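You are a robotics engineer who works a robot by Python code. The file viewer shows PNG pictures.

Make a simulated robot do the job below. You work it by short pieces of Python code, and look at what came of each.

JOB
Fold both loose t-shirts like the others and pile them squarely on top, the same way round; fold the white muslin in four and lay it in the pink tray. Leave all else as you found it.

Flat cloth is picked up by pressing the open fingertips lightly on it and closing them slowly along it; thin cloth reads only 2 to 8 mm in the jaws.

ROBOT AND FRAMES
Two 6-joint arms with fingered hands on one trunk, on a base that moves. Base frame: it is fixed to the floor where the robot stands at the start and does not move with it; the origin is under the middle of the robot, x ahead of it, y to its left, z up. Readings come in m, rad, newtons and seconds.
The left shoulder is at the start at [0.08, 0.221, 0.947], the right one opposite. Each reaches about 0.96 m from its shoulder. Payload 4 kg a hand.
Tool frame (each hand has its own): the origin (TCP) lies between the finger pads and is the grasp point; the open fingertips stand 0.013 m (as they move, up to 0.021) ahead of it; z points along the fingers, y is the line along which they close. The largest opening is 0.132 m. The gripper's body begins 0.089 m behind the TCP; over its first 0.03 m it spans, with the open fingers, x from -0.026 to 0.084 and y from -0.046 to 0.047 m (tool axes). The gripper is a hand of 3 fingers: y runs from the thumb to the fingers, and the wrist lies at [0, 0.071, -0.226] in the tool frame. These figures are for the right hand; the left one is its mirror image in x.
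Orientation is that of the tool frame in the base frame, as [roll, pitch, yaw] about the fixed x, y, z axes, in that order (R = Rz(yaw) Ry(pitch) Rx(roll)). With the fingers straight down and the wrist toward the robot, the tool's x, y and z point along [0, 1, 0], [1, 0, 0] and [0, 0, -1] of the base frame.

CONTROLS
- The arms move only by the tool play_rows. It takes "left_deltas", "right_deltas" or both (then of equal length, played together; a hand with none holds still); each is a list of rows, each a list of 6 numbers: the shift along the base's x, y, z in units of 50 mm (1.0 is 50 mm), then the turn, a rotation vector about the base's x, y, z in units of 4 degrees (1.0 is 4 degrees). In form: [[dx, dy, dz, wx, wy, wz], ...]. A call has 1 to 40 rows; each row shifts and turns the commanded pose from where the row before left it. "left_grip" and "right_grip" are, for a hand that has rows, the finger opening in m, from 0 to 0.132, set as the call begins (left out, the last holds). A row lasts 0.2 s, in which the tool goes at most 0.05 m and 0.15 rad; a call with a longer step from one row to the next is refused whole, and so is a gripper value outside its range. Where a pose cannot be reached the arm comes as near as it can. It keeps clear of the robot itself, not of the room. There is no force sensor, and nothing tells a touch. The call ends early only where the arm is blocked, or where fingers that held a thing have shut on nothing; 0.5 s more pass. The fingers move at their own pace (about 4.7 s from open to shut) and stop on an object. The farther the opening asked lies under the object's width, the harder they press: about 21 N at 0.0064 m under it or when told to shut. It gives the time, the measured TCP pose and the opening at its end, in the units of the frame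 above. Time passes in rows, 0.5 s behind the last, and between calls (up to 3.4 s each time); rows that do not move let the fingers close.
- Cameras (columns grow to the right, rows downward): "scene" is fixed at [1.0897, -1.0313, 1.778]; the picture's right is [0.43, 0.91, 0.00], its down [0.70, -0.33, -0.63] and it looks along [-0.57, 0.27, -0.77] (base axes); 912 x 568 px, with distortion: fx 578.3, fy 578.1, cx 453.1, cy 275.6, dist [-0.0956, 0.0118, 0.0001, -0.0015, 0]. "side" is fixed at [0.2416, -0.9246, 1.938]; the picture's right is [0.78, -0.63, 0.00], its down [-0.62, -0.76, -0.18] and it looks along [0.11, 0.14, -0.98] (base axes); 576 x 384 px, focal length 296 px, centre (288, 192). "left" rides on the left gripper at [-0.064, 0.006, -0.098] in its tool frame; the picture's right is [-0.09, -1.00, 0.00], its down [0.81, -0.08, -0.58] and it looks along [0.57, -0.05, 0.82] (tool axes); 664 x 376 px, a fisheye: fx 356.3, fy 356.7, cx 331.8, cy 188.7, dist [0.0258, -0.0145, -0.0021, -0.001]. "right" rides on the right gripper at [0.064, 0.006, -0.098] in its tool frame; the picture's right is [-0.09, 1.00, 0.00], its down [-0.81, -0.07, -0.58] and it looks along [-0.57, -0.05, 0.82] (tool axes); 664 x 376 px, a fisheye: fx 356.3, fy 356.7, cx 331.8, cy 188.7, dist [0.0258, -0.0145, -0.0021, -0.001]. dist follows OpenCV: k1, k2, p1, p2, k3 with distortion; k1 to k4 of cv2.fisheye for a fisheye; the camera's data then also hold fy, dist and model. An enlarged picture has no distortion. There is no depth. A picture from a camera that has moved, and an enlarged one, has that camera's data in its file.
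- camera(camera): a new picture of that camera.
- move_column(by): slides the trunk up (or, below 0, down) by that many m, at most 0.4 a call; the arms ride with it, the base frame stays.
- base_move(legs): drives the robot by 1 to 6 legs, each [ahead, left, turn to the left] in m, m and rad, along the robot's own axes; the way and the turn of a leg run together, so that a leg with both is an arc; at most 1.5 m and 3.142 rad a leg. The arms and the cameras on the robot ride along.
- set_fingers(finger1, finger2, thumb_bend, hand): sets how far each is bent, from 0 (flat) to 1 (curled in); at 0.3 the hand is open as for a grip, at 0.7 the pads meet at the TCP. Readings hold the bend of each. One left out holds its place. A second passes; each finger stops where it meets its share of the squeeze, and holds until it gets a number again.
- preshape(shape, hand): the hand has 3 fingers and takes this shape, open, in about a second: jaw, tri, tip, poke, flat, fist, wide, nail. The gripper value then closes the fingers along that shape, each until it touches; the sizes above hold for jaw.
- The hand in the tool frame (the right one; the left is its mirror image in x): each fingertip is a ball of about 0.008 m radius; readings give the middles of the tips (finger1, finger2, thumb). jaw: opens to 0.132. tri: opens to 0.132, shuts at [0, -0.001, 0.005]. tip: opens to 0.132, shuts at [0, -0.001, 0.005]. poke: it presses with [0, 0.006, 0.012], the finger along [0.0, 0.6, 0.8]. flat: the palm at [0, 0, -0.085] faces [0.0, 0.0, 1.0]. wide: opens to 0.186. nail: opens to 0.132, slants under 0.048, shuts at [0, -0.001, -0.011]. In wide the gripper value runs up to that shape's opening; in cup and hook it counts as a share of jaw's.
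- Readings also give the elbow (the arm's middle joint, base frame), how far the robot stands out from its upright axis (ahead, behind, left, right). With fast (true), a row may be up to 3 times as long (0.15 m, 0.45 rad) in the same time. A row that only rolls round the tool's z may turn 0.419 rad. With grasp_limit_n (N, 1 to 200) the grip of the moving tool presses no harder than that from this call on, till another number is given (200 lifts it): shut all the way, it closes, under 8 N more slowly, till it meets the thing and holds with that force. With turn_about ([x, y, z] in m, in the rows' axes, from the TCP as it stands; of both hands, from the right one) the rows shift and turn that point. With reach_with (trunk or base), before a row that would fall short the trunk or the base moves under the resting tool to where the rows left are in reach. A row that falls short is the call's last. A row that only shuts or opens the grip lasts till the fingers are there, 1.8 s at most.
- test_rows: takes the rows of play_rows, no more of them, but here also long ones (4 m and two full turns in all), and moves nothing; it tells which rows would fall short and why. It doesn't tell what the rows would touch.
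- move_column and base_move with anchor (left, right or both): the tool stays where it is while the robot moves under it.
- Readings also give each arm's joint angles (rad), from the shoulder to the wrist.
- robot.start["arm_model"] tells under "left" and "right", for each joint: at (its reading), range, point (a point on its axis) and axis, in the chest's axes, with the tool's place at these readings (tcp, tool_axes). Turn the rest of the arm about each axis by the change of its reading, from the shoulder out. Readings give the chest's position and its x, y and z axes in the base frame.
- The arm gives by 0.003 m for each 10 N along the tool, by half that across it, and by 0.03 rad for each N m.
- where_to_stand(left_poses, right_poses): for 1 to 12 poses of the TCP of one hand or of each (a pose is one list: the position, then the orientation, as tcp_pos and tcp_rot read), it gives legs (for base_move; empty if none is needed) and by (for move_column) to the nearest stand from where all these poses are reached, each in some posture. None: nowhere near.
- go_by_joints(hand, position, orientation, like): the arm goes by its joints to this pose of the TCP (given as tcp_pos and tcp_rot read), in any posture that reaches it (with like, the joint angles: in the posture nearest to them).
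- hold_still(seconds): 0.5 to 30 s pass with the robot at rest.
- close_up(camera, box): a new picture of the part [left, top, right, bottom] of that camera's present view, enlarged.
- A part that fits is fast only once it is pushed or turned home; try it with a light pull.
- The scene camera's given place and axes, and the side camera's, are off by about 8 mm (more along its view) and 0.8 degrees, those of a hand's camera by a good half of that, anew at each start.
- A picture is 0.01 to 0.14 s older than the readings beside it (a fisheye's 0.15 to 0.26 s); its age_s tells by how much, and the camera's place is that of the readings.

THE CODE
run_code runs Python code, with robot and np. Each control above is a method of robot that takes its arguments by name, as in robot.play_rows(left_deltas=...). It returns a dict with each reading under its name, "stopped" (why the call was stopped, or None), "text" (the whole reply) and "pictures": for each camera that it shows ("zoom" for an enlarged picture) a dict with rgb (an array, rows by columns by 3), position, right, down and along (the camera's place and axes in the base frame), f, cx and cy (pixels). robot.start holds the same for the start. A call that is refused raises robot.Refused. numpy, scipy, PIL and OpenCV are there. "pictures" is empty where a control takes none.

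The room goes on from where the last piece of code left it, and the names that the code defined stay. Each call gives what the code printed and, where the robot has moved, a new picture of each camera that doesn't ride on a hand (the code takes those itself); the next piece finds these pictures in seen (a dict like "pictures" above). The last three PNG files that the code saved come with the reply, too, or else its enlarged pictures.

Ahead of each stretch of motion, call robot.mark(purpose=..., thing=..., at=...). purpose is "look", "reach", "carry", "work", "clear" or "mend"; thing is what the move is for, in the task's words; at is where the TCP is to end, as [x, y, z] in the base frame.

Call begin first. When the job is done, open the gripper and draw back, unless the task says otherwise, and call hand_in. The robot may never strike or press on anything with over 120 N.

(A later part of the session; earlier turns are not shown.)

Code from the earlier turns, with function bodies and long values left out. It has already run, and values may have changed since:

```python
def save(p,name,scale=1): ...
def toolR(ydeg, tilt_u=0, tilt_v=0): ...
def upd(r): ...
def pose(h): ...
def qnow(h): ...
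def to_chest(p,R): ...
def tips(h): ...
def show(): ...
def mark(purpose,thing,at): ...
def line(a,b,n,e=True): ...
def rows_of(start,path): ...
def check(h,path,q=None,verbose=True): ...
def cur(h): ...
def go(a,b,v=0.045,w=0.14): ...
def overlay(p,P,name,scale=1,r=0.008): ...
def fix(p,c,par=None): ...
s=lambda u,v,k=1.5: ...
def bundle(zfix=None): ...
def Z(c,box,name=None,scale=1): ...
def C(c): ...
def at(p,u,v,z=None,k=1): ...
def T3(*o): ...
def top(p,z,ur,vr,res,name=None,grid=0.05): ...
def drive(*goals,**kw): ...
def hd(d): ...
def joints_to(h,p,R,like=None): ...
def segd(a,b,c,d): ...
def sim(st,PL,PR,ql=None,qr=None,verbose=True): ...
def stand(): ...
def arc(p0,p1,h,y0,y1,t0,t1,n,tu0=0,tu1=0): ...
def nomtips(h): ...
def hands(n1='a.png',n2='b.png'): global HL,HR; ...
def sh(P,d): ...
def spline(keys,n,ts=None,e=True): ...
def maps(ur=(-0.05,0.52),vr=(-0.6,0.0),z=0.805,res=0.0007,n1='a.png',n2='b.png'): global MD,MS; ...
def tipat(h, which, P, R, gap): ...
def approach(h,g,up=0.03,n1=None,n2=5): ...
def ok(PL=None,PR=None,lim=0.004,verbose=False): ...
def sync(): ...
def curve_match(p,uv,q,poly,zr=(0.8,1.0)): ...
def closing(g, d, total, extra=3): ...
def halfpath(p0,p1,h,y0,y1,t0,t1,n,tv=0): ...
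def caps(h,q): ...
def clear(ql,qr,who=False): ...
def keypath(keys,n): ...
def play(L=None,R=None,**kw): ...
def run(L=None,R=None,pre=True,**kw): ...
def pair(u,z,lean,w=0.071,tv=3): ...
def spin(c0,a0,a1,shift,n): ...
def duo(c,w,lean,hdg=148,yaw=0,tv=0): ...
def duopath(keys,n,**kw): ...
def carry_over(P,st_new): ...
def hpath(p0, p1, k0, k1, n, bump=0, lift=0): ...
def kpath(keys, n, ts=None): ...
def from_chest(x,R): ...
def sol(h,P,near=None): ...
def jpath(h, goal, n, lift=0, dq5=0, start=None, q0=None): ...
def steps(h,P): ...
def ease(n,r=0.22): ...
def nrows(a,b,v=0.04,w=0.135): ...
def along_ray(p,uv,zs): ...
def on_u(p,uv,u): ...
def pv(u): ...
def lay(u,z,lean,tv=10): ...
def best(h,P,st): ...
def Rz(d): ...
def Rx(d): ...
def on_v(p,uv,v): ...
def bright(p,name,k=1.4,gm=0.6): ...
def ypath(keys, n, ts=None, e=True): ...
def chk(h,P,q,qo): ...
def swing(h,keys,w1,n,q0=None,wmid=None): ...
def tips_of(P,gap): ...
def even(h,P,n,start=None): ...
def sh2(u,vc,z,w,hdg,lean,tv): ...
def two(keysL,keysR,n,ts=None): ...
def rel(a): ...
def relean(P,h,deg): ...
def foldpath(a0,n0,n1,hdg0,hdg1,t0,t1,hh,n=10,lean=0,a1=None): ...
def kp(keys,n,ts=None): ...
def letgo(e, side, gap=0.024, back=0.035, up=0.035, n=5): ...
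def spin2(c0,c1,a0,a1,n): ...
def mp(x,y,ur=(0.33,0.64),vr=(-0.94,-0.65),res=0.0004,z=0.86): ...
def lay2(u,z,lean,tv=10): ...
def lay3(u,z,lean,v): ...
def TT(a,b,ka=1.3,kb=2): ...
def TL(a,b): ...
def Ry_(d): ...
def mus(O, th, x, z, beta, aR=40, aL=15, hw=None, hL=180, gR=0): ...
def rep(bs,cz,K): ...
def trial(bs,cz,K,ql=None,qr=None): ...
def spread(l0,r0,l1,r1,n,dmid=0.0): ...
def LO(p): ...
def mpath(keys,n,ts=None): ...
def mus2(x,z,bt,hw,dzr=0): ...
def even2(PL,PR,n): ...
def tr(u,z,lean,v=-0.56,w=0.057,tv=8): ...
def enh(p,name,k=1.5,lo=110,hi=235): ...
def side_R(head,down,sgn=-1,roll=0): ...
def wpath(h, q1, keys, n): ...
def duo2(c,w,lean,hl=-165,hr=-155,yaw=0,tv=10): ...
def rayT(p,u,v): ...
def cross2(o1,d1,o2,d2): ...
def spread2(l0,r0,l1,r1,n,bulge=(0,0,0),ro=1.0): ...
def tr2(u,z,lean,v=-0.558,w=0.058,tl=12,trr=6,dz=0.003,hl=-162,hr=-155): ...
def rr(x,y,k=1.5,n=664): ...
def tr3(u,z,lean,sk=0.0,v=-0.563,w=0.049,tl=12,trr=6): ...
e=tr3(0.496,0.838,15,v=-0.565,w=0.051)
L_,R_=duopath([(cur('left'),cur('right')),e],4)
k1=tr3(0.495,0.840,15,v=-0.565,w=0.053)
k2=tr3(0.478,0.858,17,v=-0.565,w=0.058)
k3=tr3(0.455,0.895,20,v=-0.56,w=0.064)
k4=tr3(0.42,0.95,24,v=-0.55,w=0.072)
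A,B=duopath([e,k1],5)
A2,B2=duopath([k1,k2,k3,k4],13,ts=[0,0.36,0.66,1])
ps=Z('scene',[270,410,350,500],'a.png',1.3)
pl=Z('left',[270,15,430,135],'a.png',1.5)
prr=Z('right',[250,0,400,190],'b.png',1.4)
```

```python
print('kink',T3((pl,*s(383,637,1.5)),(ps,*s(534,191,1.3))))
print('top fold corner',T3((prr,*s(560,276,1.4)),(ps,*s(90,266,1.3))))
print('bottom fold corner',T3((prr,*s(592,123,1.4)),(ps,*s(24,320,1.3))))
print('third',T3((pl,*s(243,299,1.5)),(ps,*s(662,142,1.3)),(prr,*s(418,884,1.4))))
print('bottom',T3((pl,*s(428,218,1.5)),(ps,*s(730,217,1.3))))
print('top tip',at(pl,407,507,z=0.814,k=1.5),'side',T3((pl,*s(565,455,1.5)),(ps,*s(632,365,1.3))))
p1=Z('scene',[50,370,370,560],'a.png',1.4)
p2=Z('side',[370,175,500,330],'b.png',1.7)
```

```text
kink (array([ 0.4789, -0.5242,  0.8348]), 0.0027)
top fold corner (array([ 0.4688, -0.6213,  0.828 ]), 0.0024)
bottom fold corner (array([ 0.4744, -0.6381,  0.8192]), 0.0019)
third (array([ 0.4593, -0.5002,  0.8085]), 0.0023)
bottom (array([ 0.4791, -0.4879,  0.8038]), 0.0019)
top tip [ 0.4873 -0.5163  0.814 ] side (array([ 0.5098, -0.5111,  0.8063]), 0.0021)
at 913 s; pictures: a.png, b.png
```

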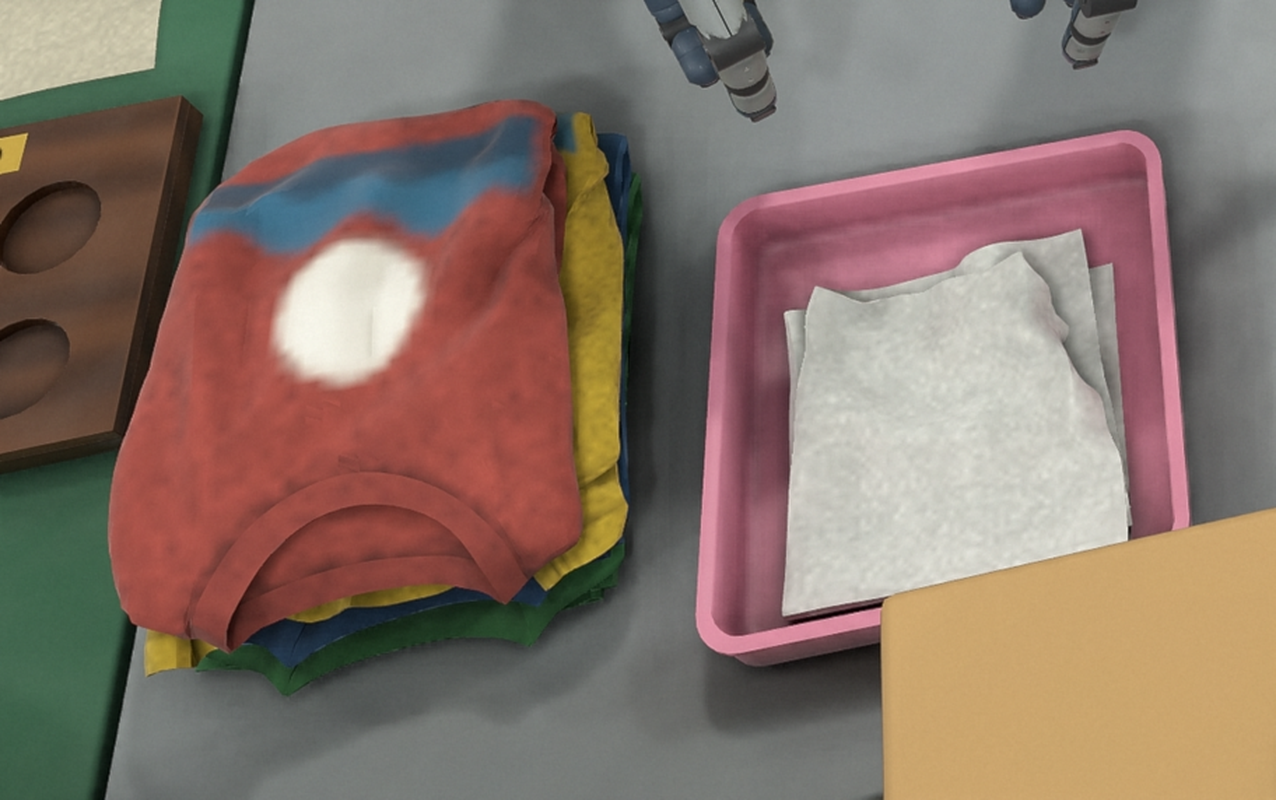

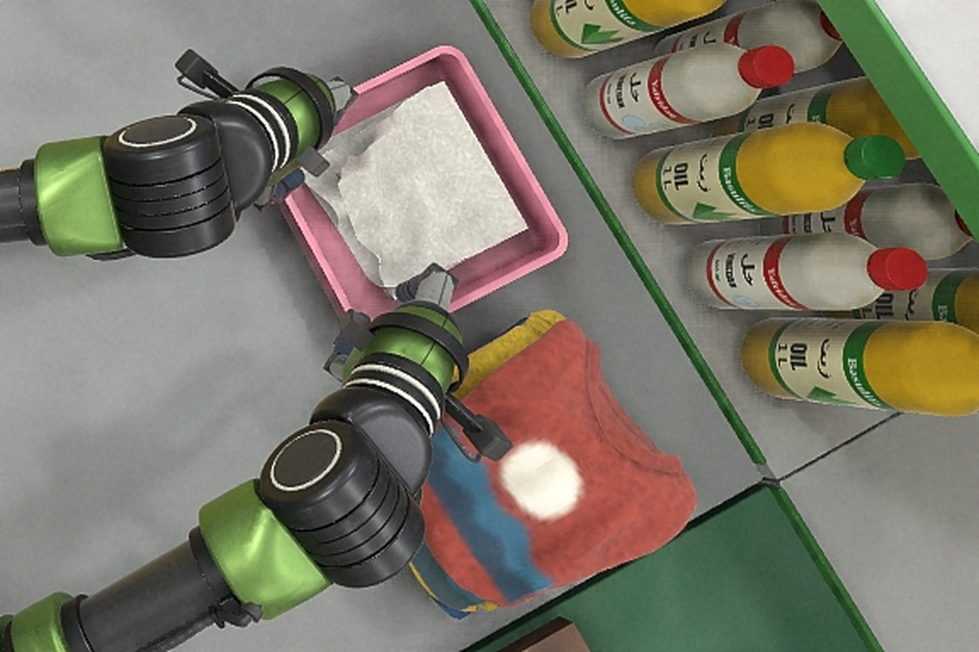

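```python
l0,r0=cur('left'),cur('right')
l1=(np.array([0.27,-0.40,1.03]),toolR(-155,28,-6));r1=(np.array([0.27,-0.64,1.03]),toolR(-145,28,6))
PL=spline([l0,l1],12);PR=spline([r0,r1],12)
print(ok(PL,PR,verbose=True))
mark('clear','white muslin',r1[0])
r=run(L=PL,R=PR,lg=0.09,rg=0.09)
p1=Z('scene',[40,360,380,568],'a.png',1.4)
p2=Z('side',[360,170,500,330],'b.png',1.7)
```

```text
left [-0.39 -0.11  1.76  2.52  0.98  0.84] [-0.32  0.21  2.37  2.69  1.29  0.85]
right [-0.18 -0.11  1.77  0.29 -1.13  2.6 ] [-0.14  0.2   2.35  0.4  -0.88  2.74]
clear 0.089
True
t 915.6 stopped None base [-0.241 -0.508] -2.8 chest z 1.3899
  left [ 0.2713 -0.4     1.0297] y [-0.81 -0.44 -0.38] z [ 0.47 -0.1  -0.88] gap 0.0917 q [-0.39 -0.1   2.37  2.52  1.29  0.84] tipz [1.0019 1.0075 1.0465]
  right [ 0.2705 -0.6393  1.0295] y [-0.71 -0.54 -0.44] z [ 0.46  0.11 -0.88] gap 0.091 q [-0.14 -0.1   2.35  0.4  -1.14  2.61] tipz [1.0043 0.9989 1.0488]
at 916 s; pictures: scene, side, a.png, b.png
```

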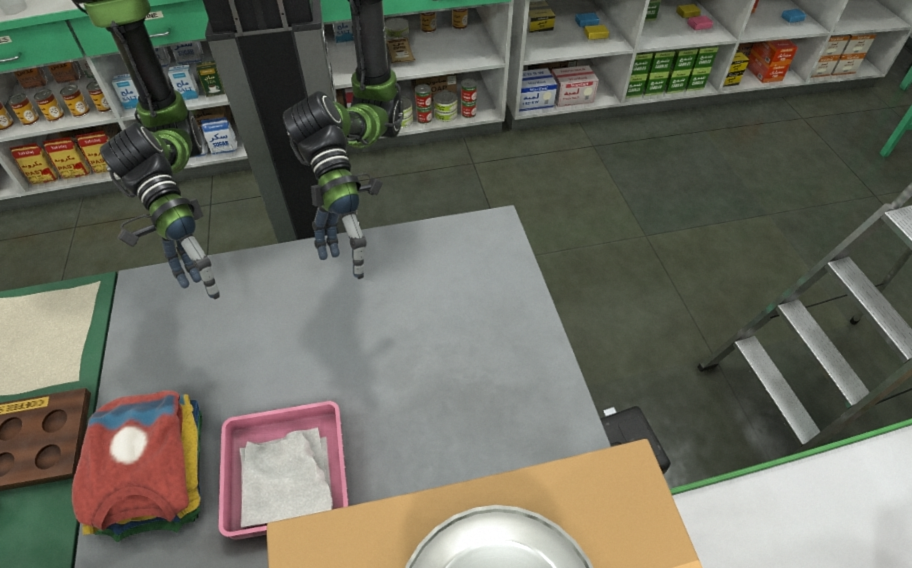

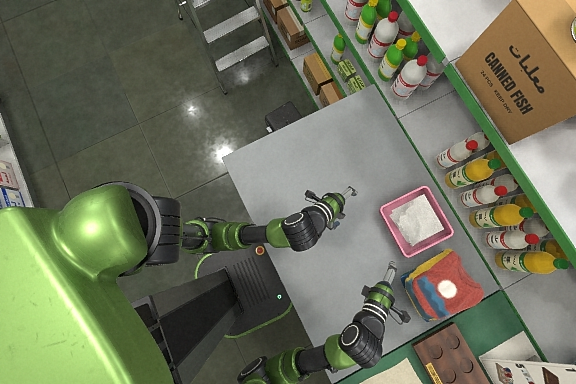

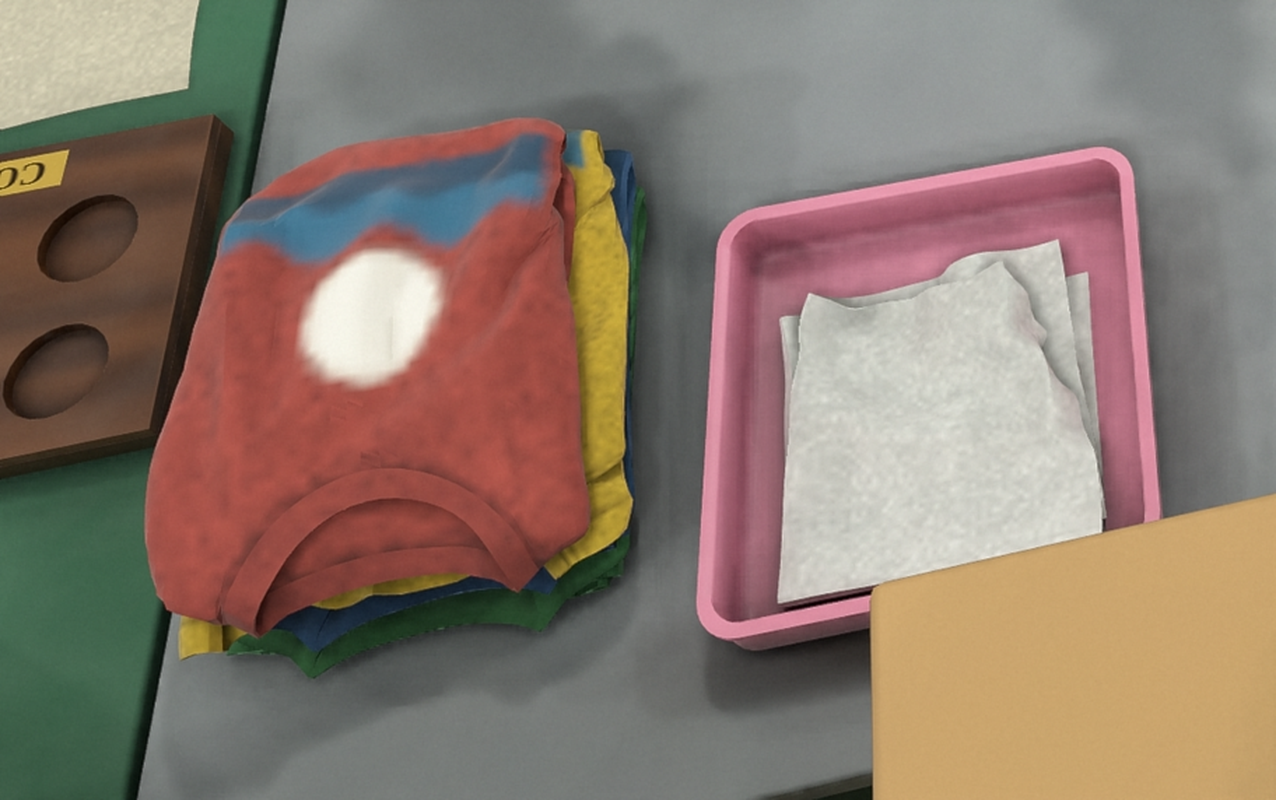

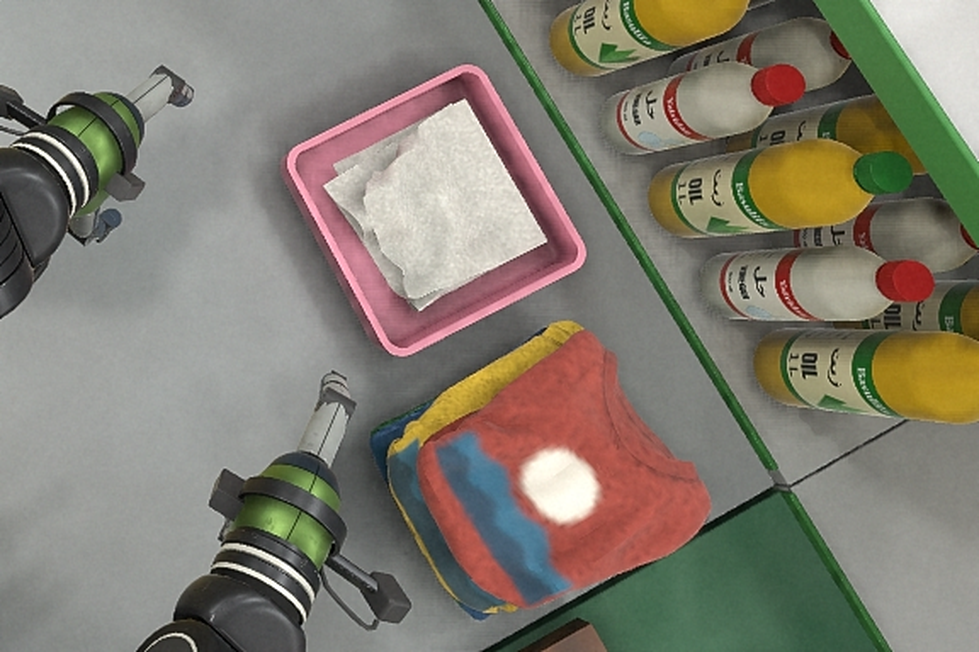

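Request:
hand_in()

```text
Handed in.
```

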